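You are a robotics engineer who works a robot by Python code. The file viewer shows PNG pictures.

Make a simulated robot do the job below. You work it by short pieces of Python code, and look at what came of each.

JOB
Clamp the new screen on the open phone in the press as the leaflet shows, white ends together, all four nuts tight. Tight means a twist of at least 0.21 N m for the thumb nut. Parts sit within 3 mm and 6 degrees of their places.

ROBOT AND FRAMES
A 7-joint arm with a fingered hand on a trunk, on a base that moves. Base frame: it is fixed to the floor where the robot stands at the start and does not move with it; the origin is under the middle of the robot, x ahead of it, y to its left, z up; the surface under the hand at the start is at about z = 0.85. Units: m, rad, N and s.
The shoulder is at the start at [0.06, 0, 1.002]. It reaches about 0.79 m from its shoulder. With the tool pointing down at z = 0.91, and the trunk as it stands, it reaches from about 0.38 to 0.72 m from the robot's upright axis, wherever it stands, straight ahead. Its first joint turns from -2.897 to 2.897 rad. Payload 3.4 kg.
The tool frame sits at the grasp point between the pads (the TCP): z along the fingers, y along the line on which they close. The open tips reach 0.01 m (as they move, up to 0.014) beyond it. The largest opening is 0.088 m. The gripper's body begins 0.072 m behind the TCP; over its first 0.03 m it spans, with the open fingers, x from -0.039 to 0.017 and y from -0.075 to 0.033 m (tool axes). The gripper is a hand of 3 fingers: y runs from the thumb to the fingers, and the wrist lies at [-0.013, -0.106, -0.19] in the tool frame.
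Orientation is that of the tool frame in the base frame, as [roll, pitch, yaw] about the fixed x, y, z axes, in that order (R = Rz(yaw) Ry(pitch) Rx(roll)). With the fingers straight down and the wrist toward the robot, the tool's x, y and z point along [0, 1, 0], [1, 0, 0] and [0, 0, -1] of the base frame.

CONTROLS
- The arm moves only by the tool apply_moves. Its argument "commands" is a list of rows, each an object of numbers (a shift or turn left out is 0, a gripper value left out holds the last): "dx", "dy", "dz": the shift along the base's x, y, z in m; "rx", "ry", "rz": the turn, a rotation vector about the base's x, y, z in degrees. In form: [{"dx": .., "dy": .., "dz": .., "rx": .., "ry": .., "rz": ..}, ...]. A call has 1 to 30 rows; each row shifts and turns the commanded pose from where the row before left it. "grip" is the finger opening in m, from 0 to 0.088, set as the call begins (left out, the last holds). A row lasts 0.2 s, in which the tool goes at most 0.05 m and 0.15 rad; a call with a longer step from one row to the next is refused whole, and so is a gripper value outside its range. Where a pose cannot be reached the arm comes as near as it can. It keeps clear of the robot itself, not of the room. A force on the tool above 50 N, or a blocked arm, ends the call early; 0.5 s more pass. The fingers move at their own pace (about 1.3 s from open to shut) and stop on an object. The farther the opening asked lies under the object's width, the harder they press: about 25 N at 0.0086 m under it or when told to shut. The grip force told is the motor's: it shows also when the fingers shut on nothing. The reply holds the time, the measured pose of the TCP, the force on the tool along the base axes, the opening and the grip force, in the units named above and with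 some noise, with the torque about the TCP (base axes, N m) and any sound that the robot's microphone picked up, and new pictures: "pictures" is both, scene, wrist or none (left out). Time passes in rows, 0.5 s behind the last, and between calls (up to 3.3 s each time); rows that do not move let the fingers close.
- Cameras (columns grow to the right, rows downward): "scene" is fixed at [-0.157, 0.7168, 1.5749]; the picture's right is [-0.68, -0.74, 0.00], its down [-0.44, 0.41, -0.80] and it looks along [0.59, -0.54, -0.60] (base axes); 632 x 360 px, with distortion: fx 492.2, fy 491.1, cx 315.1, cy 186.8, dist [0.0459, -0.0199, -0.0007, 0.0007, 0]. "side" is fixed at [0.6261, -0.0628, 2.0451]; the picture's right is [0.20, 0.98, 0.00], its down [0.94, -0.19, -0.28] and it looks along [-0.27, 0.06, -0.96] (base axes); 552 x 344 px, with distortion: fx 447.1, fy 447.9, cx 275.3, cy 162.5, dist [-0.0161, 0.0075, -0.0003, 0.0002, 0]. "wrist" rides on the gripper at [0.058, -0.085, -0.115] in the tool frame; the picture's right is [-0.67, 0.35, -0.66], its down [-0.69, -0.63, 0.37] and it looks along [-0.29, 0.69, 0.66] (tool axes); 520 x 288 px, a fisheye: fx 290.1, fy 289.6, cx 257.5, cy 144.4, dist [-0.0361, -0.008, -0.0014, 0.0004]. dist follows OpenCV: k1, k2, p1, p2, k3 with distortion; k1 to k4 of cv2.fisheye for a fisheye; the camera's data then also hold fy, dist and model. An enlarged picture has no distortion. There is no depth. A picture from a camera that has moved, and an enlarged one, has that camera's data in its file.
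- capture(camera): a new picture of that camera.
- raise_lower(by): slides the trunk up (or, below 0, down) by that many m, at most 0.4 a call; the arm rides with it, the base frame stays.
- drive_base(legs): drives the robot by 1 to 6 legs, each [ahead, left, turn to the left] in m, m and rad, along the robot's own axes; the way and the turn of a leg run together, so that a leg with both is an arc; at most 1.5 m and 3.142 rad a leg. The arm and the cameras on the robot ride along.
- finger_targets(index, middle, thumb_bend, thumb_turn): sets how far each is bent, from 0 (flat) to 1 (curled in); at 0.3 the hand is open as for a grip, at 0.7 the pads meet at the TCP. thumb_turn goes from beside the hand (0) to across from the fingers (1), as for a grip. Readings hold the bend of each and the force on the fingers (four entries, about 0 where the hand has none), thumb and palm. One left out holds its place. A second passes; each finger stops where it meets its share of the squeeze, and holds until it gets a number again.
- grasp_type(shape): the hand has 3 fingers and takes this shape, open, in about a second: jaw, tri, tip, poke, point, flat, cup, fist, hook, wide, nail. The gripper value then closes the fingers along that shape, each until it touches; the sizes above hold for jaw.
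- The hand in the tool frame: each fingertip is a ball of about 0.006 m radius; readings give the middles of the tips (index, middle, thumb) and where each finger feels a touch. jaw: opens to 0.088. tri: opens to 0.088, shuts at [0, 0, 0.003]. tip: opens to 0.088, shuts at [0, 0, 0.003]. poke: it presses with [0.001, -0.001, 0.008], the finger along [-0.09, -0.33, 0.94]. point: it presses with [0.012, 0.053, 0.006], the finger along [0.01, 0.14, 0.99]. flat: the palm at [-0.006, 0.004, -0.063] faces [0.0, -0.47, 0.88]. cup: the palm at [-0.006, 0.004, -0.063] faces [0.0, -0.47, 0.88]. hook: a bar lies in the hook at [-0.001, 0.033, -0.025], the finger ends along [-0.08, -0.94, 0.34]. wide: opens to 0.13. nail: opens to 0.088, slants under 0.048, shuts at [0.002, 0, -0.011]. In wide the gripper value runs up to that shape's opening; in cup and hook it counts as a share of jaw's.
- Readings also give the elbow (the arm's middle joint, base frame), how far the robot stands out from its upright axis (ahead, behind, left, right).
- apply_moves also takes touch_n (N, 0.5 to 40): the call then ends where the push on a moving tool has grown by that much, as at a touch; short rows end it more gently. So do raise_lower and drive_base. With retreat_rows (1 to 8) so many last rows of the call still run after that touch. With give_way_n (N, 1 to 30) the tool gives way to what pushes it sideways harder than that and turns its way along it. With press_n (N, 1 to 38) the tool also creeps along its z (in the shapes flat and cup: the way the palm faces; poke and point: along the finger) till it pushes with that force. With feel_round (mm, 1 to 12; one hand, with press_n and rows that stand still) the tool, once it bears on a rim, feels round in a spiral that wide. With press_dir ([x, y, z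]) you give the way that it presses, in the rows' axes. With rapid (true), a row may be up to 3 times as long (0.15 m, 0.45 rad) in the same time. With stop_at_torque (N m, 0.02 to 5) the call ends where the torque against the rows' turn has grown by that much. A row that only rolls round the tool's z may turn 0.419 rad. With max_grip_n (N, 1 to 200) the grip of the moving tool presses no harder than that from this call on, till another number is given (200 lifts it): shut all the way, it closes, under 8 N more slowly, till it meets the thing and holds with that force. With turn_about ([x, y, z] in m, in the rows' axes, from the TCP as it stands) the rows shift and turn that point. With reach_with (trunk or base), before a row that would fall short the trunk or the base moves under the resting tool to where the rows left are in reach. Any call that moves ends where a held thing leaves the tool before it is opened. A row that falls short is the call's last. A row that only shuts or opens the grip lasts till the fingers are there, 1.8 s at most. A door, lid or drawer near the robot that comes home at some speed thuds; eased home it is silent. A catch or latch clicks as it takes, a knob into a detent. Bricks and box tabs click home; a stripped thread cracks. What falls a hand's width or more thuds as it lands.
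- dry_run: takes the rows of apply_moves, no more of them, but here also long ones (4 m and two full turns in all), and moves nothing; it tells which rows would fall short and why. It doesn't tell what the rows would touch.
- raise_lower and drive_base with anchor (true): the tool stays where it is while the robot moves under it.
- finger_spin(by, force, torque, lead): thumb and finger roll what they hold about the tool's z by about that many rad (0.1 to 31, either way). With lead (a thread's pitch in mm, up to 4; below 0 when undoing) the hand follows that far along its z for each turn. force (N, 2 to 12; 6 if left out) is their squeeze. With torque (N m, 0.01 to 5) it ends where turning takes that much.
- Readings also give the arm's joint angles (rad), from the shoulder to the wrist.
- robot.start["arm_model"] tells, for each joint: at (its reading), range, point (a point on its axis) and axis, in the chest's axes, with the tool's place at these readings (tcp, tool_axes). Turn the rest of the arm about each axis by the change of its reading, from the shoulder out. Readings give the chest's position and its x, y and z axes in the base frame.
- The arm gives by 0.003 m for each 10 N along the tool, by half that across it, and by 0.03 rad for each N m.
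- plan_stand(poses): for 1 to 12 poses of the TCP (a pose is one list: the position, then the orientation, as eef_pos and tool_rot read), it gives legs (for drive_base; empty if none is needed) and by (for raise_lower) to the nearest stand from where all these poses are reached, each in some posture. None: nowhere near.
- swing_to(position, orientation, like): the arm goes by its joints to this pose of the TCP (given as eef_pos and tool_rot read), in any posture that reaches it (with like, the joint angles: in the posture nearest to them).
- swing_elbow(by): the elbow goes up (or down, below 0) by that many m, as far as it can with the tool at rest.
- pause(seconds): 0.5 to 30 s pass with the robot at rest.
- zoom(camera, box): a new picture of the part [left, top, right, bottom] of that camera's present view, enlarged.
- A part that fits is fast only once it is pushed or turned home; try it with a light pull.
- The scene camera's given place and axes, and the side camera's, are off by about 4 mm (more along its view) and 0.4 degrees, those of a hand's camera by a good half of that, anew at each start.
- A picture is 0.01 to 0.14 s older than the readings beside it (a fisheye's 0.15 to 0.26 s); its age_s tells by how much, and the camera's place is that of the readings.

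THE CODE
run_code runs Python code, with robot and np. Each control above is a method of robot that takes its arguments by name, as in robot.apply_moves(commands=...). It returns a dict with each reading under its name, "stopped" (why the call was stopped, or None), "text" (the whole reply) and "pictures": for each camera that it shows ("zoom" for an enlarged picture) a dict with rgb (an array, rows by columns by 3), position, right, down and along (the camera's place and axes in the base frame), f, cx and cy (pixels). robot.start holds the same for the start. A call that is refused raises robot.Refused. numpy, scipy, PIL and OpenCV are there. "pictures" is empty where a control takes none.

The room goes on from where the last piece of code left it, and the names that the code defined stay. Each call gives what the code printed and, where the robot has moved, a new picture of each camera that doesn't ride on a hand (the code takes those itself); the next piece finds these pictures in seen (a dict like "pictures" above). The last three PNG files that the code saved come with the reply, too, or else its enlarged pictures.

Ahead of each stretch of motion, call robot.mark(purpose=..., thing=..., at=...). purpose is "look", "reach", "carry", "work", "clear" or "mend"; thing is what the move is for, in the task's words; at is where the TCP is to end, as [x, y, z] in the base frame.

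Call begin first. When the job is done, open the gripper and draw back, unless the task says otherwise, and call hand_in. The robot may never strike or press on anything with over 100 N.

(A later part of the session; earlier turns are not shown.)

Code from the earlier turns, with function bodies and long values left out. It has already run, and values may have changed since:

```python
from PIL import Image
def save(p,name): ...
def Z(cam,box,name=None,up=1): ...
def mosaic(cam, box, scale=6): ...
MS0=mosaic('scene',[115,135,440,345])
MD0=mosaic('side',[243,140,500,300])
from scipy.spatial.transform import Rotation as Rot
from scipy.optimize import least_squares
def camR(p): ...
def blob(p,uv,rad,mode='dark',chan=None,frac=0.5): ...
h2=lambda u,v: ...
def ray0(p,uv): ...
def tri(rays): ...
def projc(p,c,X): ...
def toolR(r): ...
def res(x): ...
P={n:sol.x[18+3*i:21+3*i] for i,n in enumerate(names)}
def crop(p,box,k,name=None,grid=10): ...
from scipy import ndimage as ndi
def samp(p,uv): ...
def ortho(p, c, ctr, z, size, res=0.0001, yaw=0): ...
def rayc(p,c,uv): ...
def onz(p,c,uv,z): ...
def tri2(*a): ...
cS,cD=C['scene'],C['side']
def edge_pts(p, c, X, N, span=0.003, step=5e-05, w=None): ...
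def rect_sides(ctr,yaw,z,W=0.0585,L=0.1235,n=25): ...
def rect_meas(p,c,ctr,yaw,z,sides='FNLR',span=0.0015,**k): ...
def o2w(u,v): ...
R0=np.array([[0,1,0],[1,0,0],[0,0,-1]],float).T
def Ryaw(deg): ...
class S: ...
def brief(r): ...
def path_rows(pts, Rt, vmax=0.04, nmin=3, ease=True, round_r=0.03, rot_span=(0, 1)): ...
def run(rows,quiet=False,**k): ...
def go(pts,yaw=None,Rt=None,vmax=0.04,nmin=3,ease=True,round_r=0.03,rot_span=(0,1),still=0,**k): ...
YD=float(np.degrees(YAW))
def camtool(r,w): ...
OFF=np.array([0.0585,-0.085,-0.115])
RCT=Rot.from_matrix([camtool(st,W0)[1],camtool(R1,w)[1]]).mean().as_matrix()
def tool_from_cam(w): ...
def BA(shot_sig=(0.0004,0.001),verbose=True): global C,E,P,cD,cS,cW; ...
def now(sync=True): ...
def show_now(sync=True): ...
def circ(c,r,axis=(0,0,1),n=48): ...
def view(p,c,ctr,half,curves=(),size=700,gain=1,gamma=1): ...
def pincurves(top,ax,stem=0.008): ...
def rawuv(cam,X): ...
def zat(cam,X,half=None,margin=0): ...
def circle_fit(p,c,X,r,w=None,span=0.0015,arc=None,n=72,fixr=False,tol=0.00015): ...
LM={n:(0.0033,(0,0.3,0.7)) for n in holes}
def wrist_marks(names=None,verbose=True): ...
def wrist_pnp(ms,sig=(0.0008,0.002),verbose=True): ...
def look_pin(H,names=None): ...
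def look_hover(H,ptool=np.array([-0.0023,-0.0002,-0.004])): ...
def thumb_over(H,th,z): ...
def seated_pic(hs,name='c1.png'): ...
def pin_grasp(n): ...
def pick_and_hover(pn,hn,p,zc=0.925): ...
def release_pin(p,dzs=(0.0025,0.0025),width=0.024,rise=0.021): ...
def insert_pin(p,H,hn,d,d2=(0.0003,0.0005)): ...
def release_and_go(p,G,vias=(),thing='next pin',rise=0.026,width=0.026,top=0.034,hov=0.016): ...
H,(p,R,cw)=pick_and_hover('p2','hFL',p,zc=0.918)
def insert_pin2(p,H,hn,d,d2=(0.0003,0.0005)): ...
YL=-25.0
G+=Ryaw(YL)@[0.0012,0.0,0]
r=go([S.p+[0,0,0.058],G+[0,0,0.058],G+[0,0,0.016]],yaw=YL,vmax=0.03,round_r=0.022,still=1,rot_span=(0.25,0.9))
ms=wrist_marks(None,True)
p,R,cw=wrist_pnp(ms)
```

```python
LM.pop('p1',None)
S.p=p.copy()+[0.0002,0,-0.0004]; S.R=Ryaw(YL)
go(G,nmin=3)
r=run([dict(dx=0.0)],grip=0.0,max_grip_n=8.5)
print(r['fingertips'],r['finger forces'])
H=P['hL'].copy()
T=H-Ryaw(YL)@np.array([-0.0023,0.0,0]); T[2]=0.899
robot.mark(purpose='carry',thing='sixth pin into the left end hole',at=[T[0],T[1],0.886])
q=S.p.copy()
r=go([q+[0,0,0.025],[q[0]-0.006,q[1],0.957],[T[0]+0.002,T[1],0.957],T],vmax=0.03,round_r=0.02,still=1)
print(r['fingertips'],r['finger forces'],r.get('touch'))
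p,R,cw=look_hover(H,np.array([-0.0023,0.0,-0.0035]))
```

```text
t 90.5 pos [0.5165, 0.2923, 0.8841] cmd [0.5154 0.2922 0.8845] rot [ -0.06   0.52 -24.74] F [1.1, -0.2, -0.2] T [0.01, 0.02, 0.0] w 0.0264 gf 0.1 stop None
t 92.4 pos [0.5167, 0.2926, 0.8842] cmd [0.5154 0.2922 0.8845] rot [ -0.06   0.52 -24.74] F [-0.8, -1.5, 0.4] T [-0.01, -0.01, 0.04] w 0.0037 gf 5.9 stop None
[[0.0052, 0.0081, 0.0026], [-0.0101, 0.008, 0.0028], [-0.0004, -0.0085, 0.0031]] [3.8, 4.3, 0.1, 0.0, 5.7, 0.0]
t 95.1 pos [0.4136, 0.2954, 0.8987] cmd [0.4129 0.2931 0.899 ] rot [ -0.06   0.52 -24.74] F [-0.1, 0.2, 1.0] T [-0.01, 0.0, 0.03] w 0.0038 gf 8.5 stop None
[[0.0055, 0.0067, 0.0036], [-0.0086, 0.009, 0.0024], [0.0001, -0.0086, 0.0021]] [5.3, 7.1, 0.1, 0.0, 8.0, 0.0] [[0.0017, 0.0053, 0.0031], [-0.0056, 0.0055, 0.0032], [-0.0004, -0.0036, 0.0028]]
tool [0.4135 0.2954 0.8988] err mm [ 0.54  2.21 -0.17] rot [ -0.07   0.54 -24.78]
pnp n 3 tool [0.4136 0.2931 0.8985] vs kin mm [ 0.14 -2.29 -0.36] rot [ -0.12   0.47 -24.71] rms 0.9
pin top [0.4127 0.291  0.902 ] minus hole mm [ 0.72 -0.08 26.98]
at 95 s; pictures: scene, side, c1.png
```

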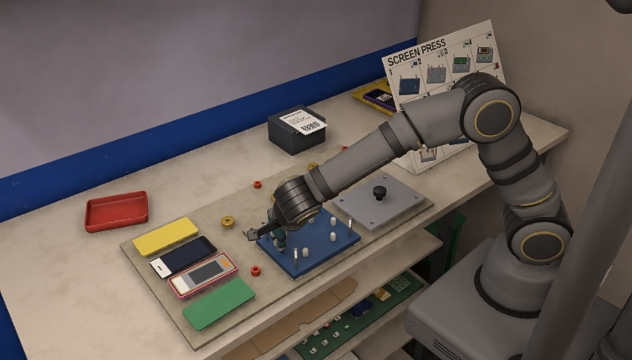

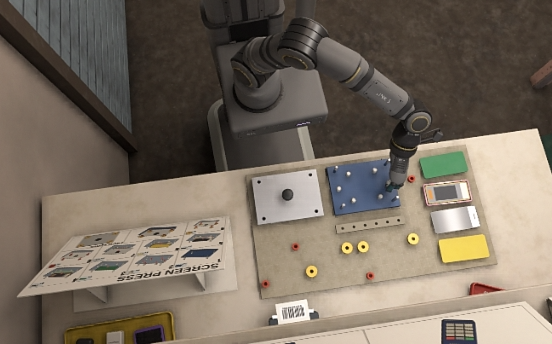

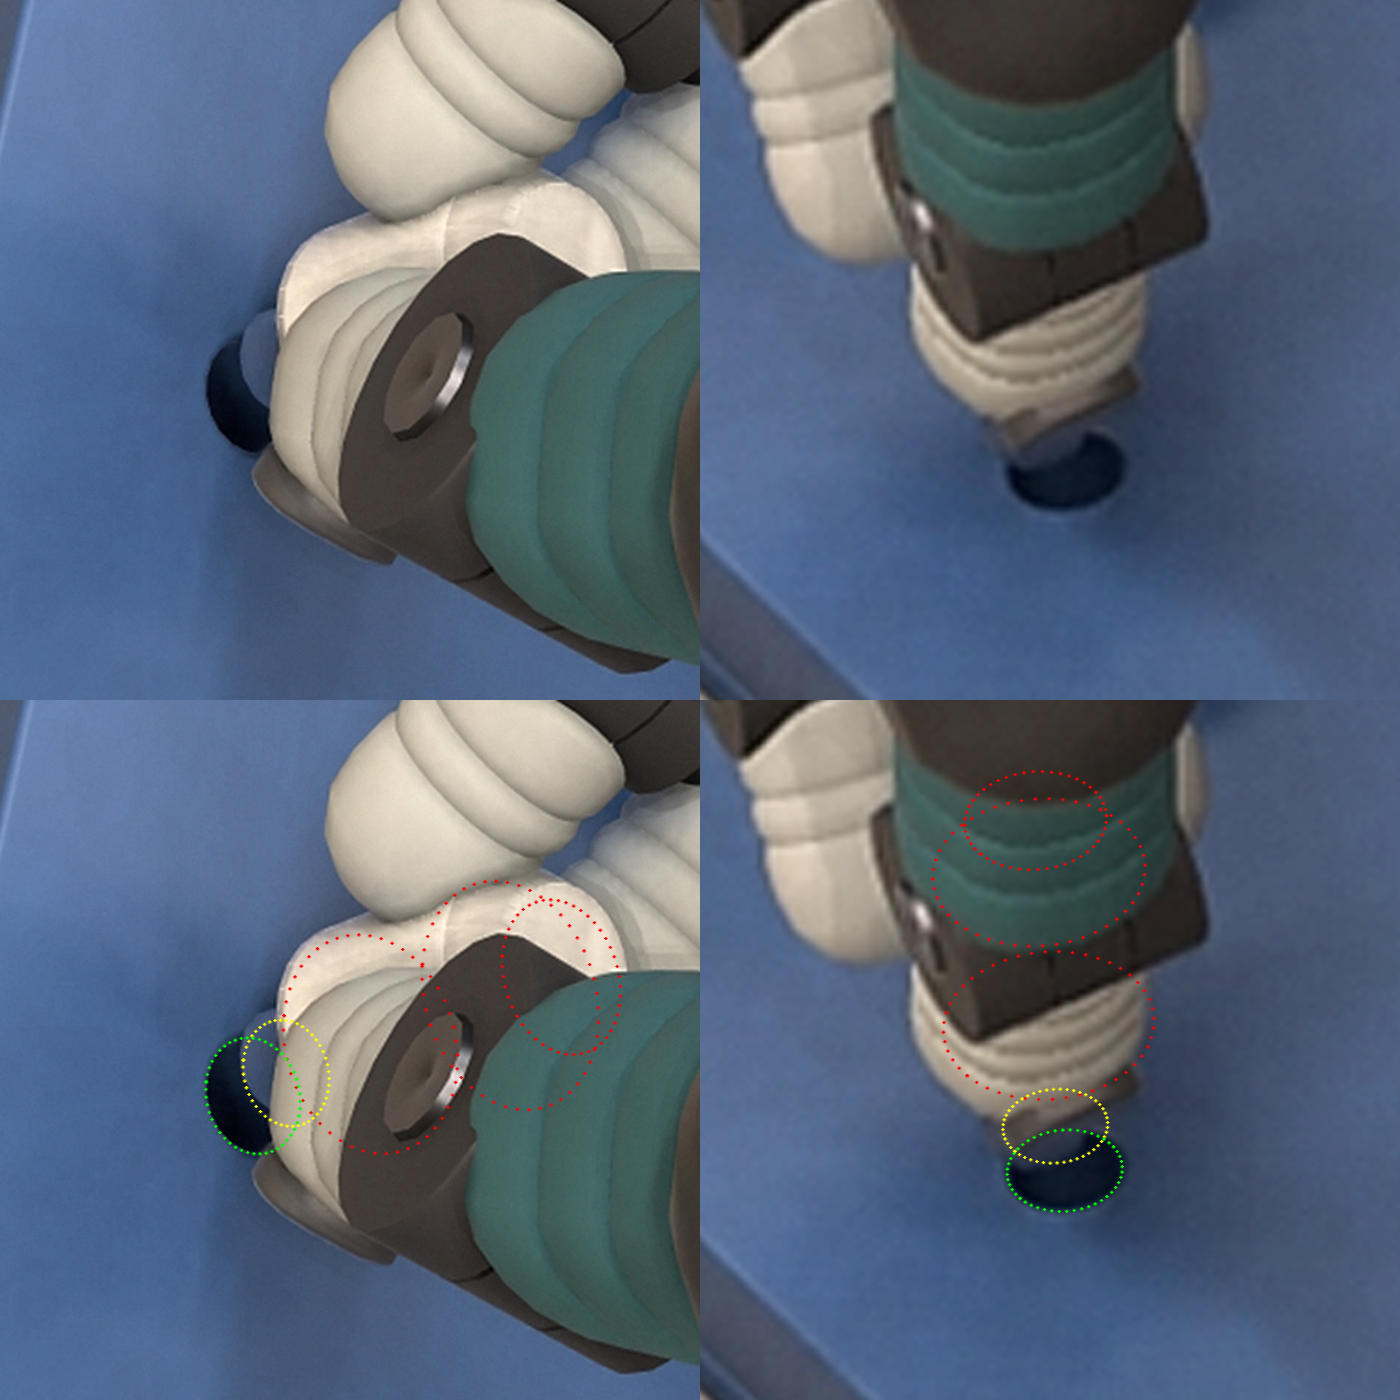

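```python
p,R,cw,ok=insert_pin2(p,H,'hL',(-0.0012,-0.0005),d2=(0.0002,0.0003))
```

```text
t 96.8 pos [0.412, 0.2943, 0.8957] cmd [0.4124 0.2926 0.8885] rot [ -0.06   0.52 -24.74] F [0.0, -0.6, 2.0] T [-0.01, 0.02, 0.0] w 0.0041 gf 8.7 stop stopped in row 6: the force on the tool changed by as much as was asked; the commanded pose now lies on the row's line, as far along as the tool got
tool [0.4126 0.2943 0.8968] err mm [0.24 1.72 8.35] rot [ -0.01   0.41 -24.91]
pnp n 1 tool [0.4111 0.2931 0.8964] vs kin mm [-1.51 -1.21 -0.37] rot [ -0.05   0.43 -24.93] rms 0.84
not entered
at 97 s; pictures: scene, side, c1.png
```

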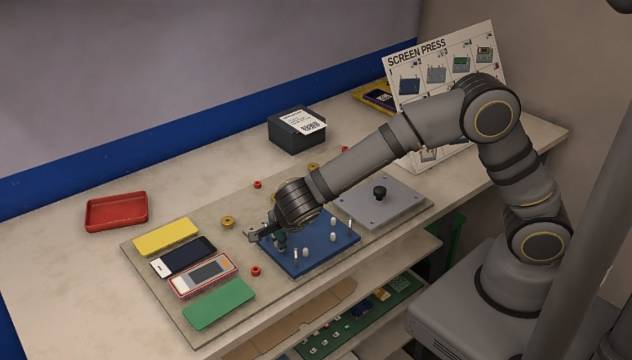

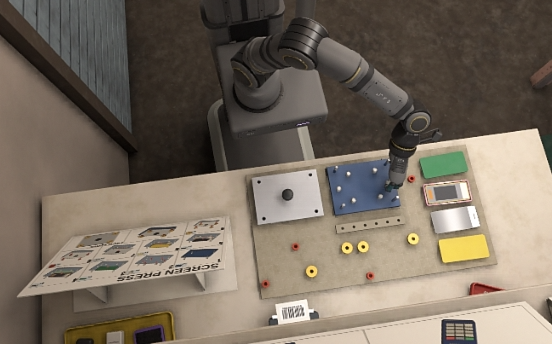

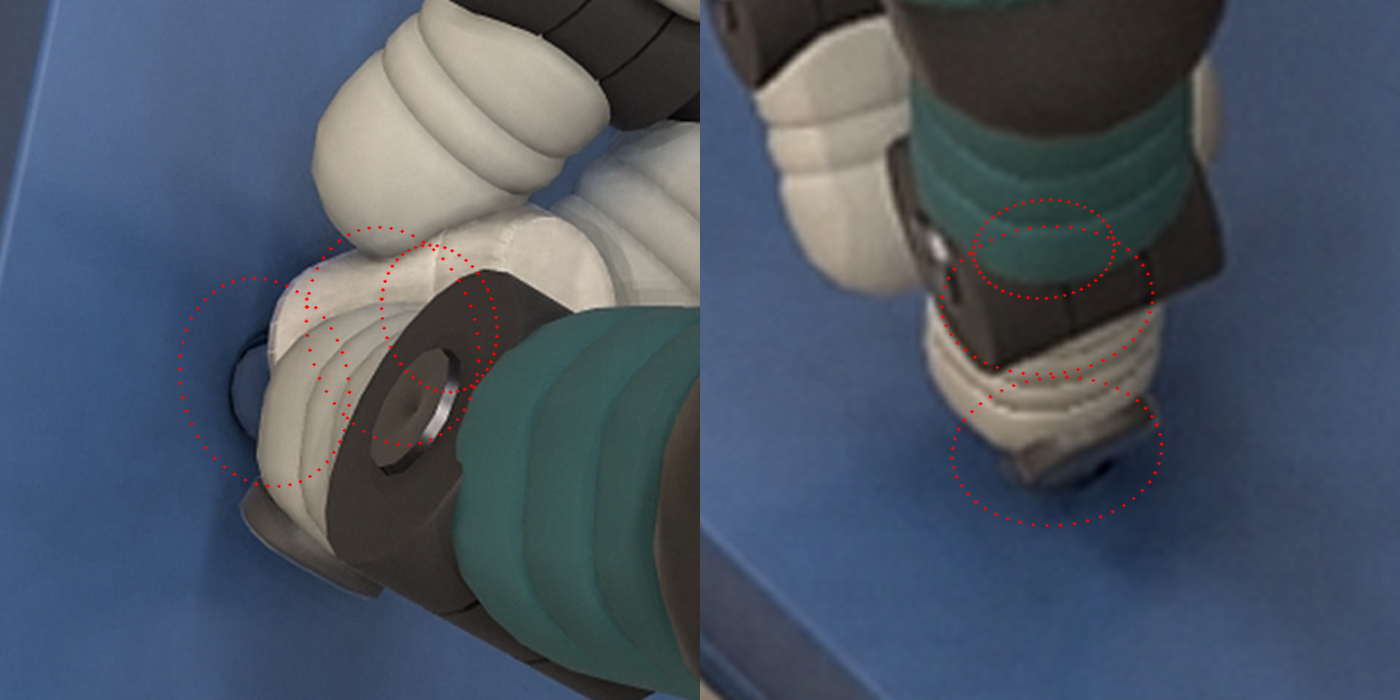

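```python
robot.mark(purpose='work',thing='press the sixth pin home',at=[0.4125,0.2925,0.885])
S.p=p.copy()
r=run([dict(dx=0.0003,dy=-0.0005)]+[dict(dx=0.0)]*4,press_n=6)
print([l for l in r['text'].split('\n') if l.startswith(('heard','mean','finger'))])
p,R,cw=look_pin(H)
```

```text
t 98.0 pos [0.4118, 0.294, 0.8952] cmd [0.4114 0.2926 0.8964] rot [  0.04   0.44 -24.74] F [0.7, 0.2, 4.8] T [0.0, 0.03, -0.02] w 0.0045 gf 8.7 stop None
['mean force: [0.85, 0.61, 4.84]', 'finger forces: [6.0, 7.1, 0.0, 0.0, 9.1, 0.0]', 'fingertips: [[0.0055, 0.0067, 0.0036], [-0.0094, 0.0079, 0.0032], [0.0001, -0.0086, 0.0021]]']
tool [0.4125 0.294  0.8963] err mm [ 1.06  1.42 -0.15] rot [  0.06   0.35 -24.92]
pnp n 1 tool [0.411  0.2927 0.896 ] vs kin mm [-1.52 -1.31 -0.34] rot [  0.02   0.37 -24.94] rms 0.87
at 98 s; pictures: scene, side, c1.png
```

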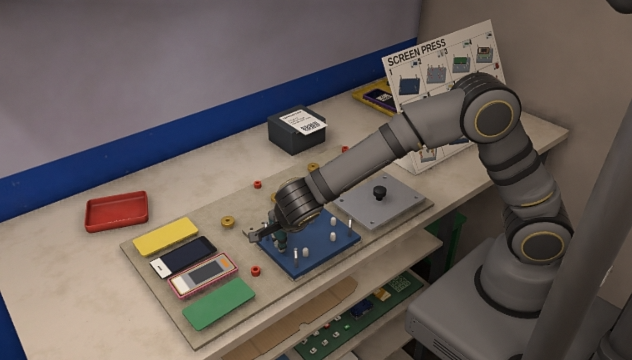

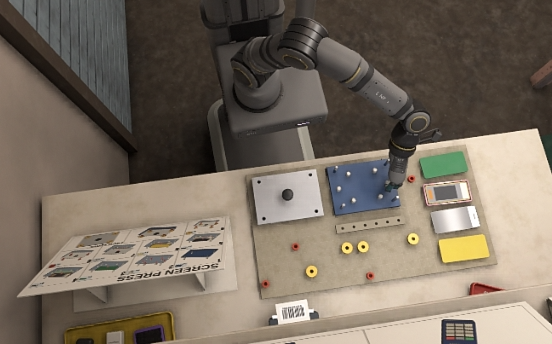

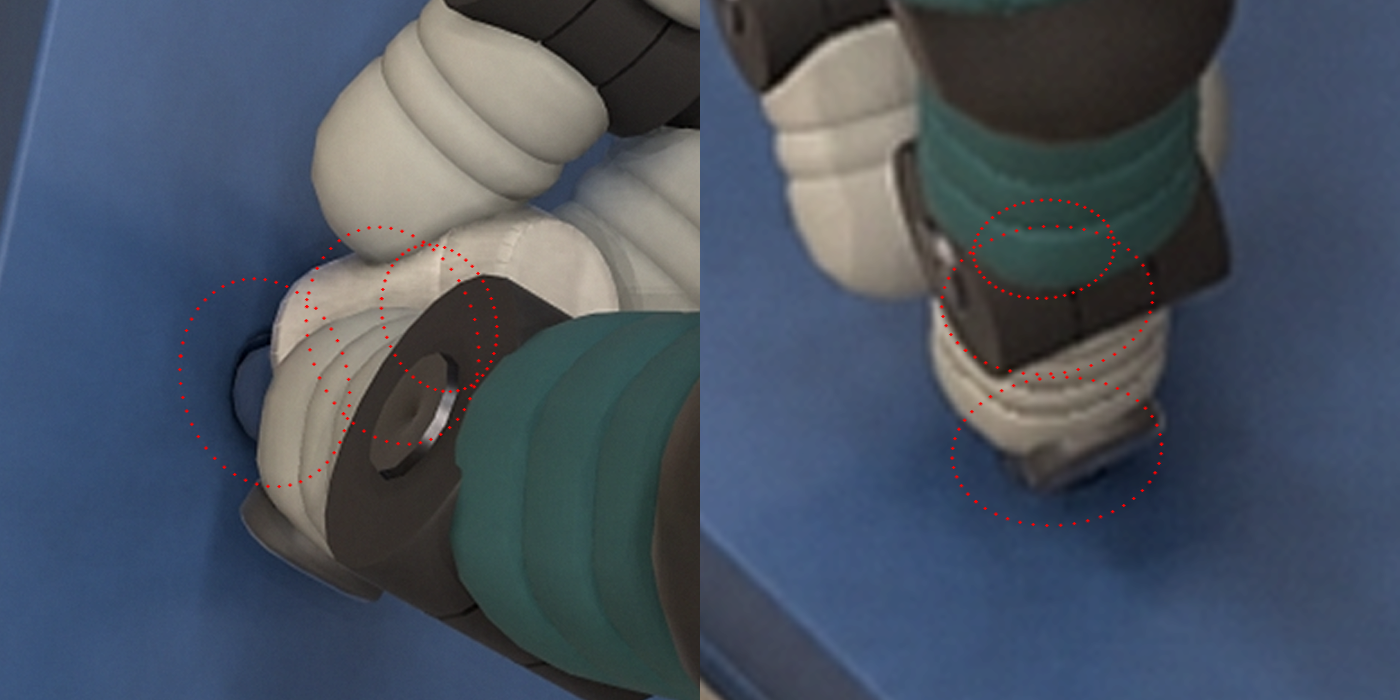

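```python
S.p=p.copy()
r=run([dict(dx=0.0009,dy=0.0002)]+[dict(dx=0.0)]*4,press_n=5)
print([l for l in r['text'].split('\n') if l.startswith(('heard','mean','finger'))])
p,R,cw=look_pin(H)
```

```text
t 99.3 pos [0.4131, 0.2935, 0.8922] cmd [0.4119 0.2929 0.896 ] rot [ -0.08   0.47 -24.8 ] F [-0.4, -1.3, 4.8] T [-0.01, 0.0, -0.01] w 0.0054 gf 7.8 stop None
['mean force: [-0.03, -0.07, 3.31]', 'finger forces: [5.5, 7.3, 0.1, 0.0, 9.1, 0.0]', 'fingertips: [[0.0055, 0.0067, 0.0036], [-0.0106, 0.0071, 0.0017], [0.0001, -0.0086, 0.0021]]']
tool [0.4138 0.2942 0.8935] err mm [ 1.92  1.28 -2.48] rot [  0.01   0.42 -24.88]
pnp n 3 tool [0.4134 0.2922 0.8918] vs kin mm [-0.41 -1.97 -1.67] rot [  0.     0.38 -24.67] rms 1.26
at 99 s; pictures: scene, side, c1.png
```

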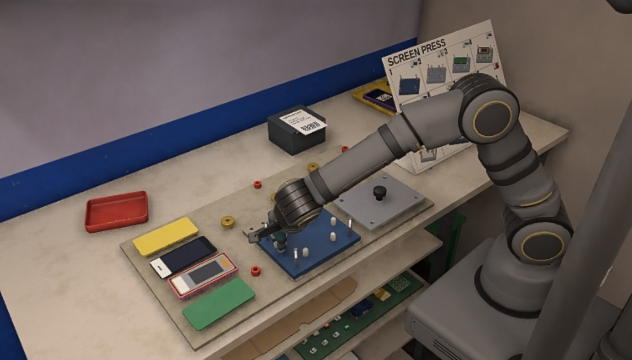

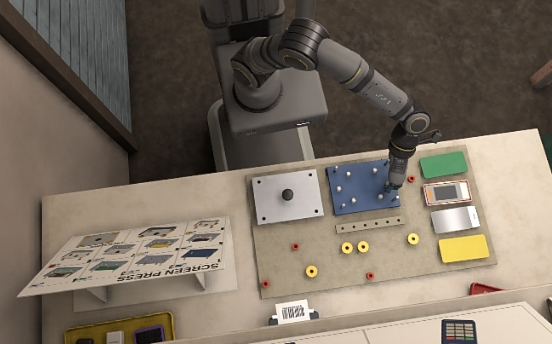

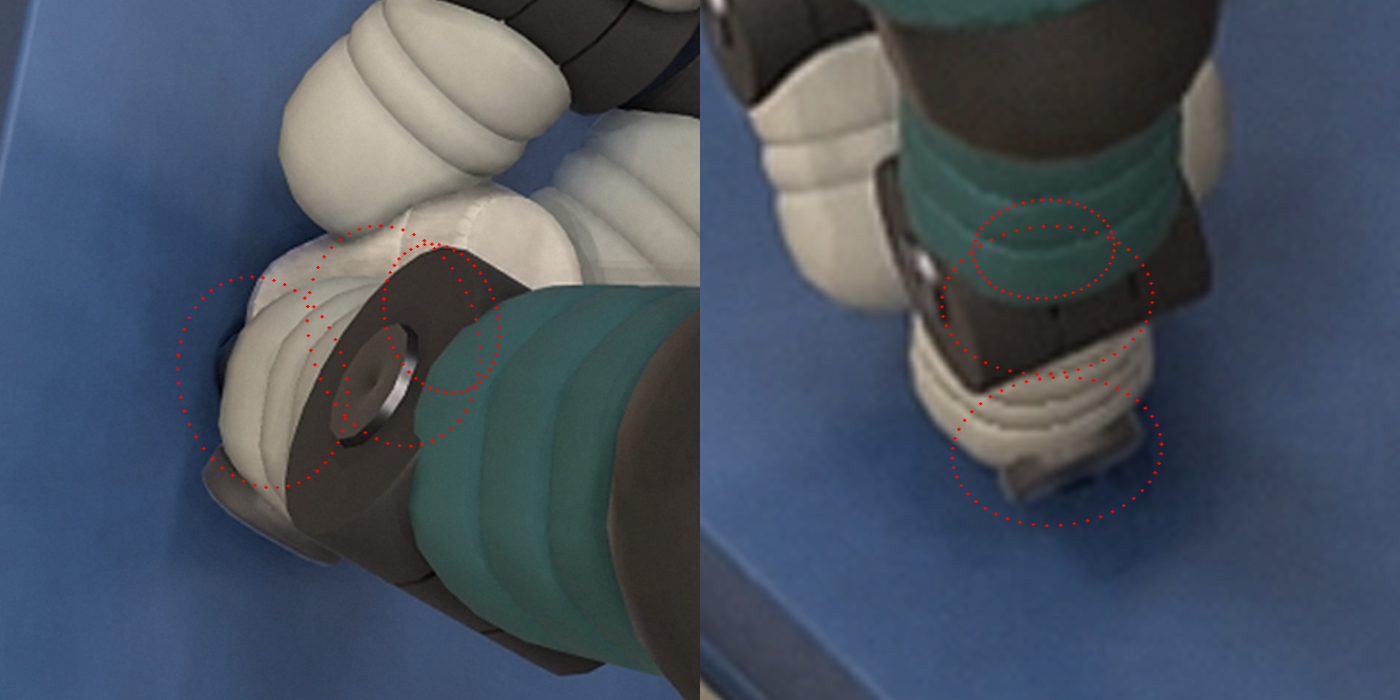

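```python
S.p=p.copy()
r=run([dict(dx=-0.0004,dy=0.0)]+[dict(dx=0.0)]*8,press_n=15,max_grip_n=11,grip=0.0)
print([l for l in r['text'].split('\n') if l.startswith(('heard','mean','finger'))])
p,R,cw=look_pin(H)
# flat parts again, with the refined calibration
flat={'yellow':[np.array([0.6199,0.4362]),np.radians(-4.45),0.8730],'screen':[np.array([0.5433,0.4377]),np.radians(-2.5),0.8707],'phone':[np.array([0.4703,0.4391]),np.radians(-5.5),0.8762],'green':[np.array([0.3935,0.4542]),np.radians(-1.55),0.8722]}
for n,(ct,yw,z) in flat.items():
    print(n,ct,'side',rect_meas(MD0,cD,ct,yw,z),'scene',rect_meas(MS0,cS,ct,yw,z))
```

```text
t 101.3 pos [0.4146, 0.2926, 0.886] cmd [0.413  0.2922 0.8918] rot [  0.05  -0.05 -24.74] F [0.7, -0.3, 14.3] T [-0.08, -0.01, 0.0] w 0.0046 gf 11.0 stop None
['mean force: [0.44, -1.18, 9.71]', 'finger forces: [8.1, 10.5, 0.1, 0.0, 12.6, 0.1]', 'fingertips: [[0.0045, 0.0057, 0.0034], [-0.0093, 0.0073, 0.0028], [0.0001, -0.0086, 0.0021]]', 'heard: snap']
tool [0.4133 0.2938 0.8853] err mm [ 0.29  1.63 -6.5 ] rot [ -0.05   0.04 -24.83]
pnp n 4 tool [0.4133 0.2919 0.8845] vs kin mm [ 0.04 -1.88 -0.81] rot [  0.01  -0.01 -24.68] rms 0.97
yellow [0.6199 0.4362] side {'F': (0.2, -0.0), 'N': (0.08, -0.04), 'L': (1.08, 0.08), 'R': (-0.63, 0.11)} scene {'F': (0.94, -0.14), 'N': (-0.28, 0.18), 'L': (0.68, -0.15), 'R': (-0.25, -0.0)}
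screen [0.5433 0.4377] side {'F': (-0.2, -0.0), 'N': (0.1, 0.08), 'L': (0.4, 0.0), 'R': (-1.08, 0.21)} scene {'F': (-0.18, 0.1), 'N': (0.5, 0.0), 'L': (0.15, 0.0), 'R': (-1.16, 0.16)}
phone [0.4703 0.4391] side {'F': (0.26, 0.05), 'N': (-0.16, -0.09), 'L': (0.09, -0.18), 'R': (0.15, -0.0)} scene {'F': (0.02, -0.15), 'N': (0.4, 0.0), 'L': (0.18, -0.1), 'R': (-0.17, 0.16)}
green [0.3935 0.4542] side {'F': (0.07, 0.09), 'N': (0.45, 0.0), 'L': (0.5, 0.0), 'R': (0.05, 0.2)} scene {'F': (0.4, -0.0), 'N': (0.15, 0.0), 'L': (0.2, 0.0), 'R': (0.35, -0.0)}
at 101 s; pictures: scene, side, c1.png
```

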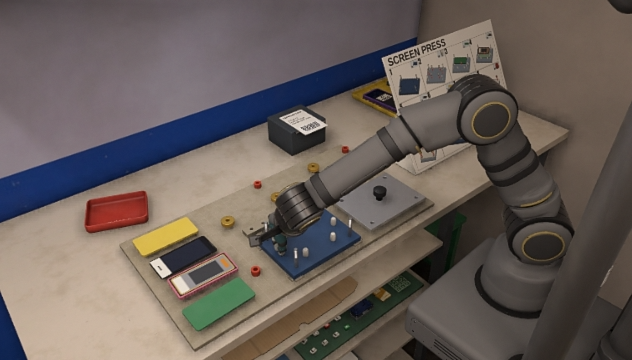

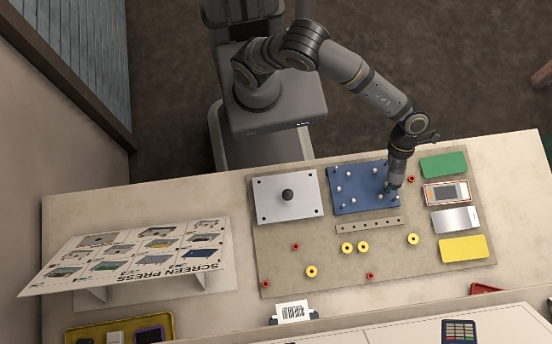

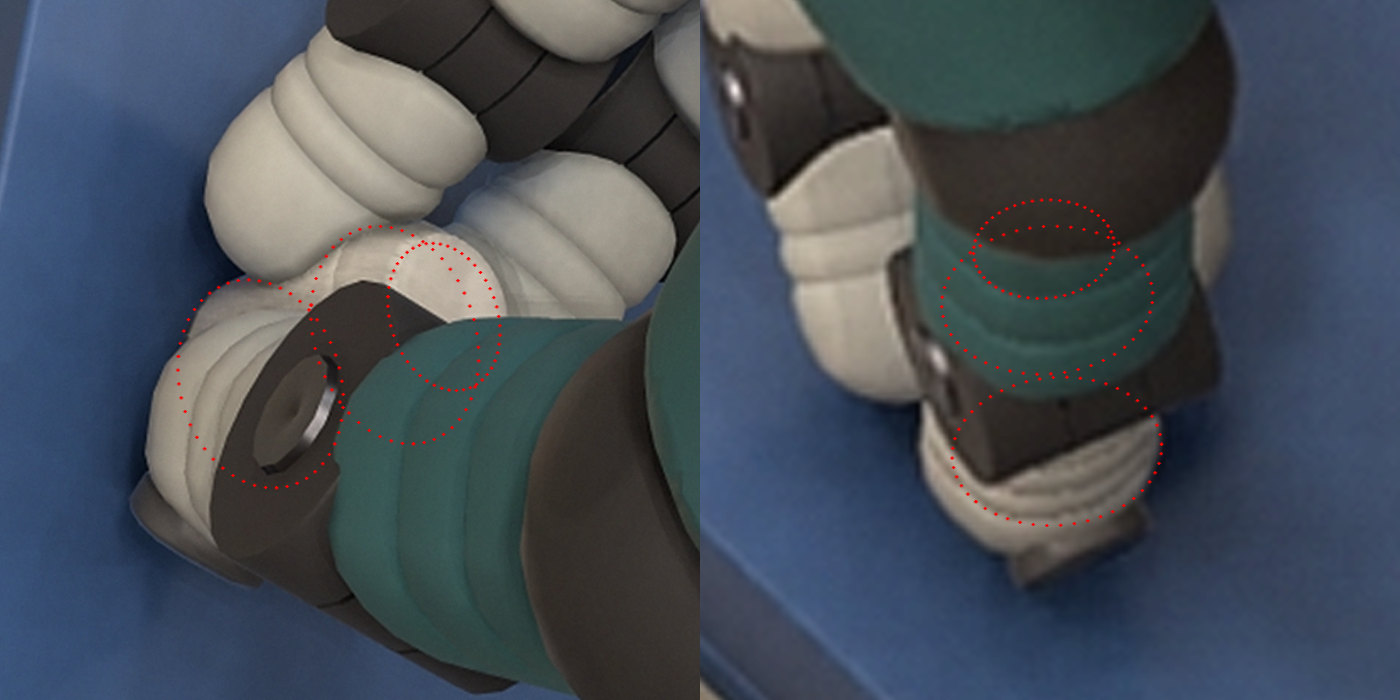

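```python
flat={'yellow':[np.array([0.6201,0.4369]),np.radians(-4.43),0.8734],'screen':[np.array([0.5432,0.4384]),np.radians(-2.43),0.8707],'phone':[np.array([0.4704,0.4391]),np.radians(-5.55),0.8760],'green':[np.array([0.3934,0.4543]),np.radians(-1.5),0.8724]}
SZ={'yellow':(0.0589,0.1239),'screen':(0.0584,0.1228),'phone':(0.0588,0.1237),'green':(0.059,0.124)}
robot.mark(purpose='clear',thing='pin',at=[p[0],p[1],0.935])
run([dict(dz=0.0028),dict(dz=0.0028)],quiet=True)
S.p=p.copy()+[0,0,-0.001]; S.R=Ryaw(YL)
r=run([dict(dx=0.0)]*2+path_rows([S.p+[0,0,0.055]],Ryaw(YL),vmax=0.025),grip=0.018)
def flat_grasp(n,dz):
    ct,yw,z=flat[n]; return np.array([ct[0],ct[1],z+dz])+Ryaw(np.degrees(yw))@[0.001,0,0]
G=flat_grasp('green',0.0018)
robot.mark(purpose='reach',thing='green pad',at=G.tolist())
r=go([S.p+[-0.003,0.03,0.008],G+[0,0,0.07],G+[0,0,0.022]],yaw=np.degrees(flat['green'][1]),vmax=0.035,round_r=0.03,still=1,grip=0.066)
print(r['fingertips'])
P['qhL']=P['hL']+[0,0,0.0165]; LM['qhL']=(0.0043,None)
show_now(False)
seated_pic(['hNL','hL'],'c2.png')
def rect_curve(ct,yw,z,W=0.059,L=0.124):
    return np.vstack([v[0] for v in rect_sides(ct,yw,z,W,L,n=30).values()])
WA=zat('wrist',S.tp+[0,0,-0.02],half=0.08)
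Image.fromarray(view(WA,cW,S.tp+[0,0,-0.02],0.08,[(rect_curve(*flat[n]),(255,0,0)) for n in flat],size=1000)).save('c1.png')
```

```text
t 105.7 pos [0.4135, 0.2934, 0.9407] cmd [0.4133 0.2919 0.9385] rot [ -0.07   0.23 -24.74] F [0.0, -0.1, -0.1] T [-0.01, 0.02, -0.04] w 0.0176 gf 0.1 stop None
t 107.9 pos [0.3933, 0.4574, 0.8965] cmd [0.3934 0.4553 0.8962] rot [-0.51  0.15 -1.36] F [-0.4, -0.1, 0.0] T [0.0, 0.02, 0.01] w 0.0655 gf 0.1 stop None
[[0.0048, 0.0377, 0.003], [-0.0092, 0.0383, 0.0036], [0.0005, -0.0402, 0.0031]]
tool [0.3936 0.4565 0.8968] err mm [0.15 1.25 0.6 ] rot [-0.44  0.11 -1.34]
at 108 s; pictures: scene, side, c2.png, c1.png
```

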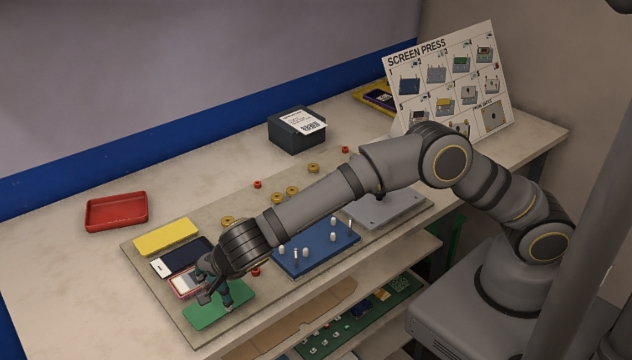

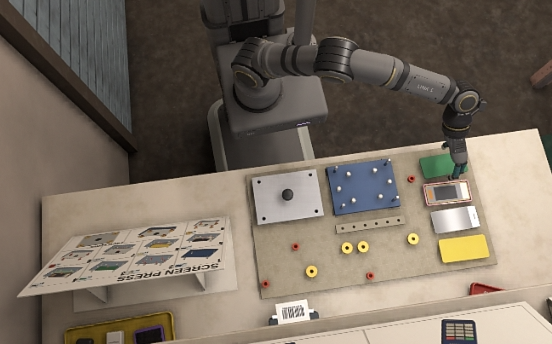

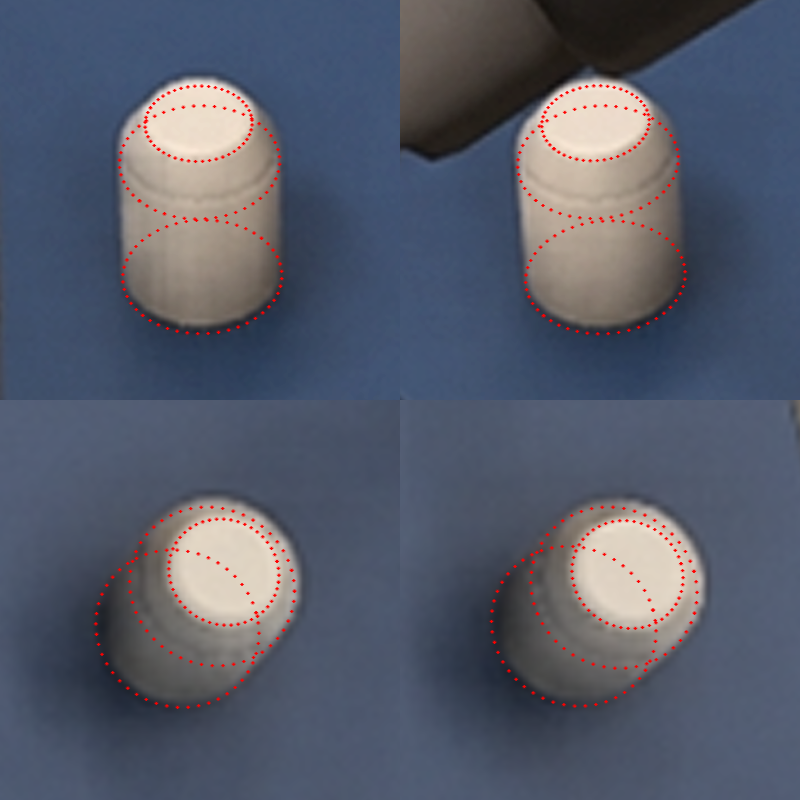

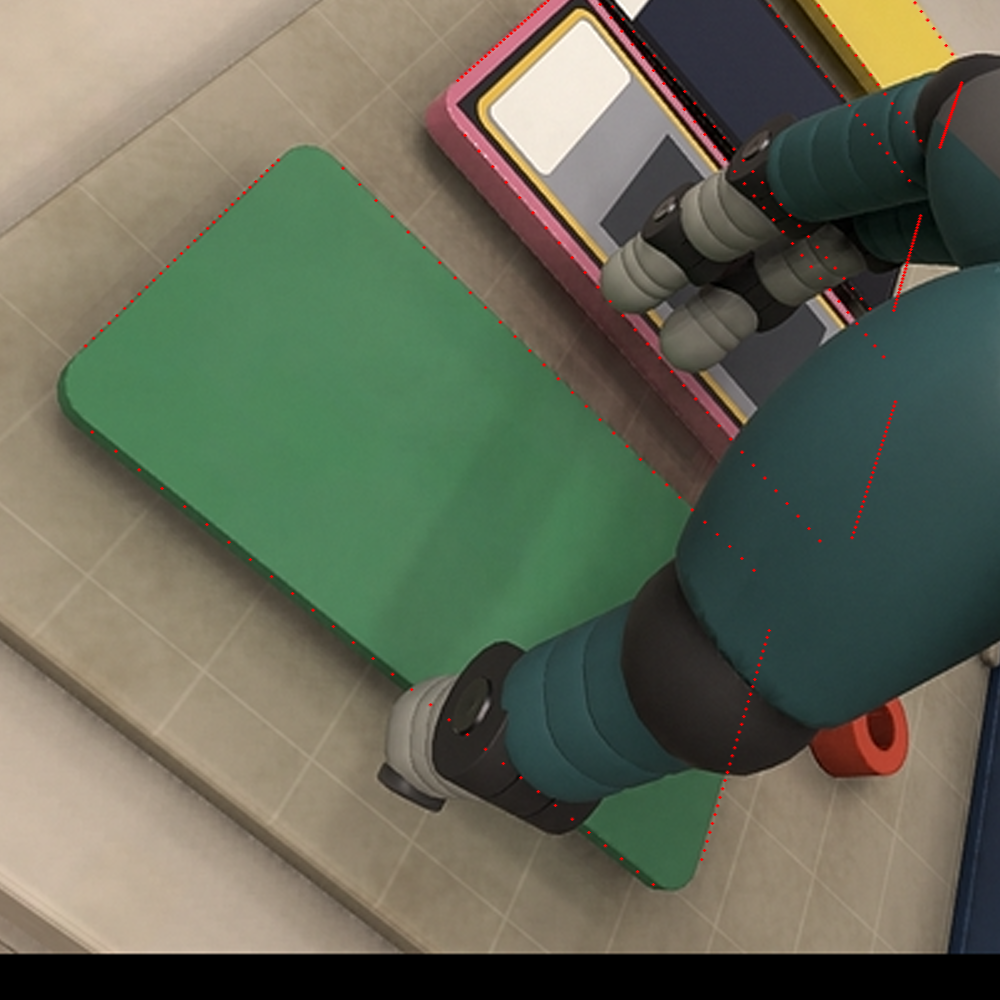

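```python
def first_edge(p,c,X,N,span=0.003,step=0.00005,thr=18):
    ts=np.arange(-span,span+1e-9,step)
    col=samp(p,projc(p,c,X[:,None,:]+ts[None,:,None]*N[:,None,:]))
    g=np.linalg.norm(ndi.gaussian_filter1d(col,2.5,axis=1,order=1),axis=2)
    out=np.full(len(X),np.nan); ref=np.median(col[:,:8],axis=1)
    for i in range(len(X)):
        d=np.linalg.norm(col[i]-ref[i],axis=1); k=np.where(d>thr)[0]
        if len(k)==0 or k[0]<8 or k[0]>len(ts)-10 or ref[i].sum()<10: continue
        a=max(k[0]-3,0); b=min(k[0]+9,len(ts)); out[i]=ts[a+g[i,a:b].argmax()]
    return out,ref
def rect_edges(pics,T,W,L,off=(0,0),span=0.003,colour=None,sides='FNLR',n=25,thr=18,m=0.008):
    # T=(R,t) pose of the top face; returns (pic,c,uv,local point,local normal)
    Rr,t=T; out=[]
    s=np.linspace(-1,1,n)[:,None]; ex,ey=np.eye(3)[:2]; c0=np.array([off[0],off[1],0])
    S4={'F':(c0+ex*W/2+s*ey*(L/2-m),ex),'N':(c0-ex*W/2+s*ey*(L/2-m),-ex),'L':(c0+ey*L/2+s*ex*(W/2-m),ey),'R':(c0-ey*L/2+s*ex*(W/2-m),-ey)}
    for p,c in pics:
        for k in sides:
            Xl,nl=S4[k]; X=Xl@Rr.T+t; N=np.tile(Rr@nl,(n,1))
            d,ref=first_edge(p,c,X,N,span,thr=thr)
            ok=np.isfinite(d)
            if colour is not None: ok&=colour(ref)
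            for i in np.where(ok)[0]: out.append((p,c,projc(p,c,X[i]+d[i]*N[i]),Xl[i],nl,k))
    return out
def edge_res(es,T,dc=None):
    Rr,t=T; r=[]
    for p,c,uv,Xl,nl,k in es:
        o,d=rayc(p,c if dc is None else c+dc,uv); ol=Rr.T@(o-t); dl=Rr.T@d
        r.append((ol-dl*ol[2]/dl[2]-Xl)@nl)
    return np.array(r)
def pose(ct,yw,z): return Rot.from_euler('z',yw).as_matrix(),np.array([ct[0],ct[1],z])
isgreen=lambda c:(c[:,1]>1.35*c[:,0])&(c[:,1]>1.2*c[:,2])&(c[:,1]>70)
isyellow=lambda c:(c[:,0]>1.8*c[:,2])&(c[:,1]>1.6*c[:,2])&(c[:,0]>110)
def wrist_tiles(X,yw,L=0.124,half=0.04):
    ey=np.array([-np.sin(yw),np.cos(yw),0]); out=[]
    for s in(0.04,-0.0,-0.045):
        z=zat('wrist',np.array(X)+s*ey,half=half,margin=80)
        if z is not None: out.append(z)
    return out
def pnp_edges(sets,ms=(),sig=(0.001,0.002)):
    def res(e):
        return np.concatenate([edge_res(es,T,e)/0.0003 for es,T in sets]+[(projc(z,cW+e,P[n])-uv)/(z['f']*0.00015/((P[n]-z['position'])@z['along'])) for n,z,uv in ms]+[e/np.repeat(sig,3)])
    s=least_squares(res,np.zeros(6),x_scale=0.001,loss='soft_l1'); s=least_squares(res,s.x,x_scale=0.001,loss='cauchy'); e=s.x
    Rc=camR(S.w); R=Rc@Rot.from_rotvec(e[3:]).as_matrix()@RCT.T; p=np.array(S.w['position'])+Rc@e[:3]-R@OFF
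    print('pnp tool',p,'vs kin mm',((p-S.tp)*1000).round(2),'rot',Rot.from_matrix(R@R0.T).as_rotvec(degrees=True).round(2),'med',np.median(np.abs(s.fun)).round(2),'n',len(s.fun))
    return p,R,cW+e
Tg=pose(*flat['green']); tiles=wrist_tiles(Tg[1],flat['green'][1])
es=rect_edges([(z,cW) for z in tiles],Tg,*SZ['green'],colour=isgreen)
p,R,cw=pnp_edges([(es,Tg)],wrist_marks(['r1'],True))
rr=edge_res(es,Tg,cw-cW)
for k in 'FNLR': print(k,np.round(np.percentile([x*1000 for x,e in zip(rr,es) if e[5]==k],[10,50,90]),2))
```

```text
r1 [0.46 0.34] 4.58 0.72
pnp tool [0.3929 0.4566 0.8972] vs kin mm [-0.68  0.05  0.35] rot [-0.47  0.16 -1.32] med 0.1 n 110
F [-0.21  0.02  0.07]
N [-0.01  0.01  0.04]
L [-0.03  0.01  0.02]
R [-0.07 -0.02  0.03]
at 108 s; pictures: 698_zoom.png, 699_zoom.png, 700_zoom.png
```

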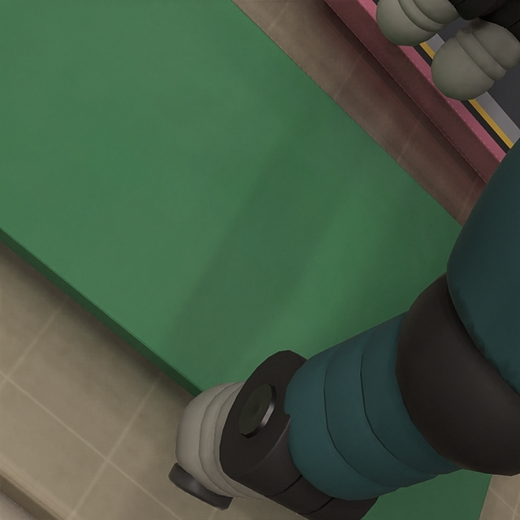

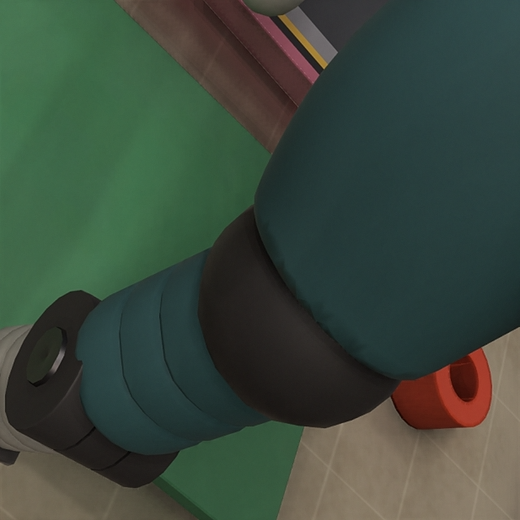

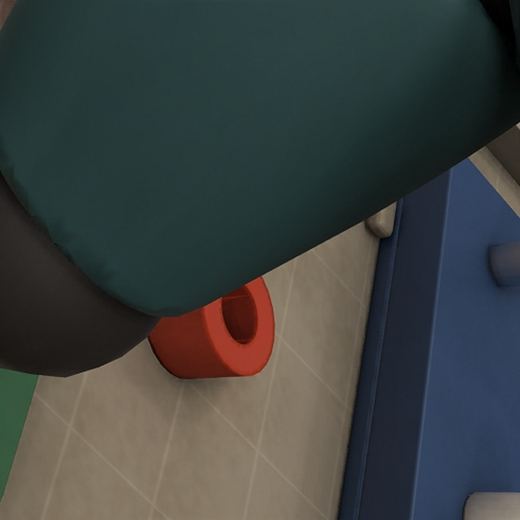

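```python
S.p=p.copy(); S.R=R.copy()
r=go(G+[0.0005,0,0],yaw=np.degrees(flat['green'][1]),nmin=4)
r=run([dict(dx=0.0)],grip=0.04,max_grip_n=7)
print([l for l in r['text'].split('\n') if l.startswith(('heard','mean','finger','touch'))])
show_now(False)
WA=zat('wrist',S.tp,half=0.07)
Image.fromarray(view(WA,cW,S.tp,0.07,[(rect_curve(*flat[n]),(255,0,0)) for n in ['green']],size=900)).save('c1.png')
```

```text
t 109.1 pos [0.3928, 0.4564, 0.8743] cmd [0.3939 0.4553 0.8742] rot [ 0.23  0.2  -1.25] F [0.1, -0.6, -0.3] T [-0.01, 0.0, 0.0] w 0.0655 gf 0.1 stop None
t 110.2 pos [0.3926, 0.4563, 0.8748] cmd [0.3939 0.4553 0.8742] rot [ 0.23  0.32 -1.25] F [0.2, 0.1, 1.6] T [0.02, 0.06, 0.0] w 0.0546 gf 7.0 stop None
['mean force: [-0.33, -0.11, 0.26]', 'finger forces: [4.1, 1.4, 0.0, 0.0, 5.6, 0.1]', 'fingertips: [[0.005, 0.0316, 0.003], [-0.0095, 0.0337, 0.0035], [-0.0004, -0.0351, 0.003]]', 'touch: [[0.0048, 0.0279, 0.0021], [-0.0099, 0.028, 0.0027], [-0.0002, -0.0312, 0.0036]]']
tool [0.3944 0.4551 0.8742] err mm [ 0.5  -0.22  0.01] rot [ 0.35  0.22 -1.38]
at 110 s; pictures: scene, side, c1.png
```

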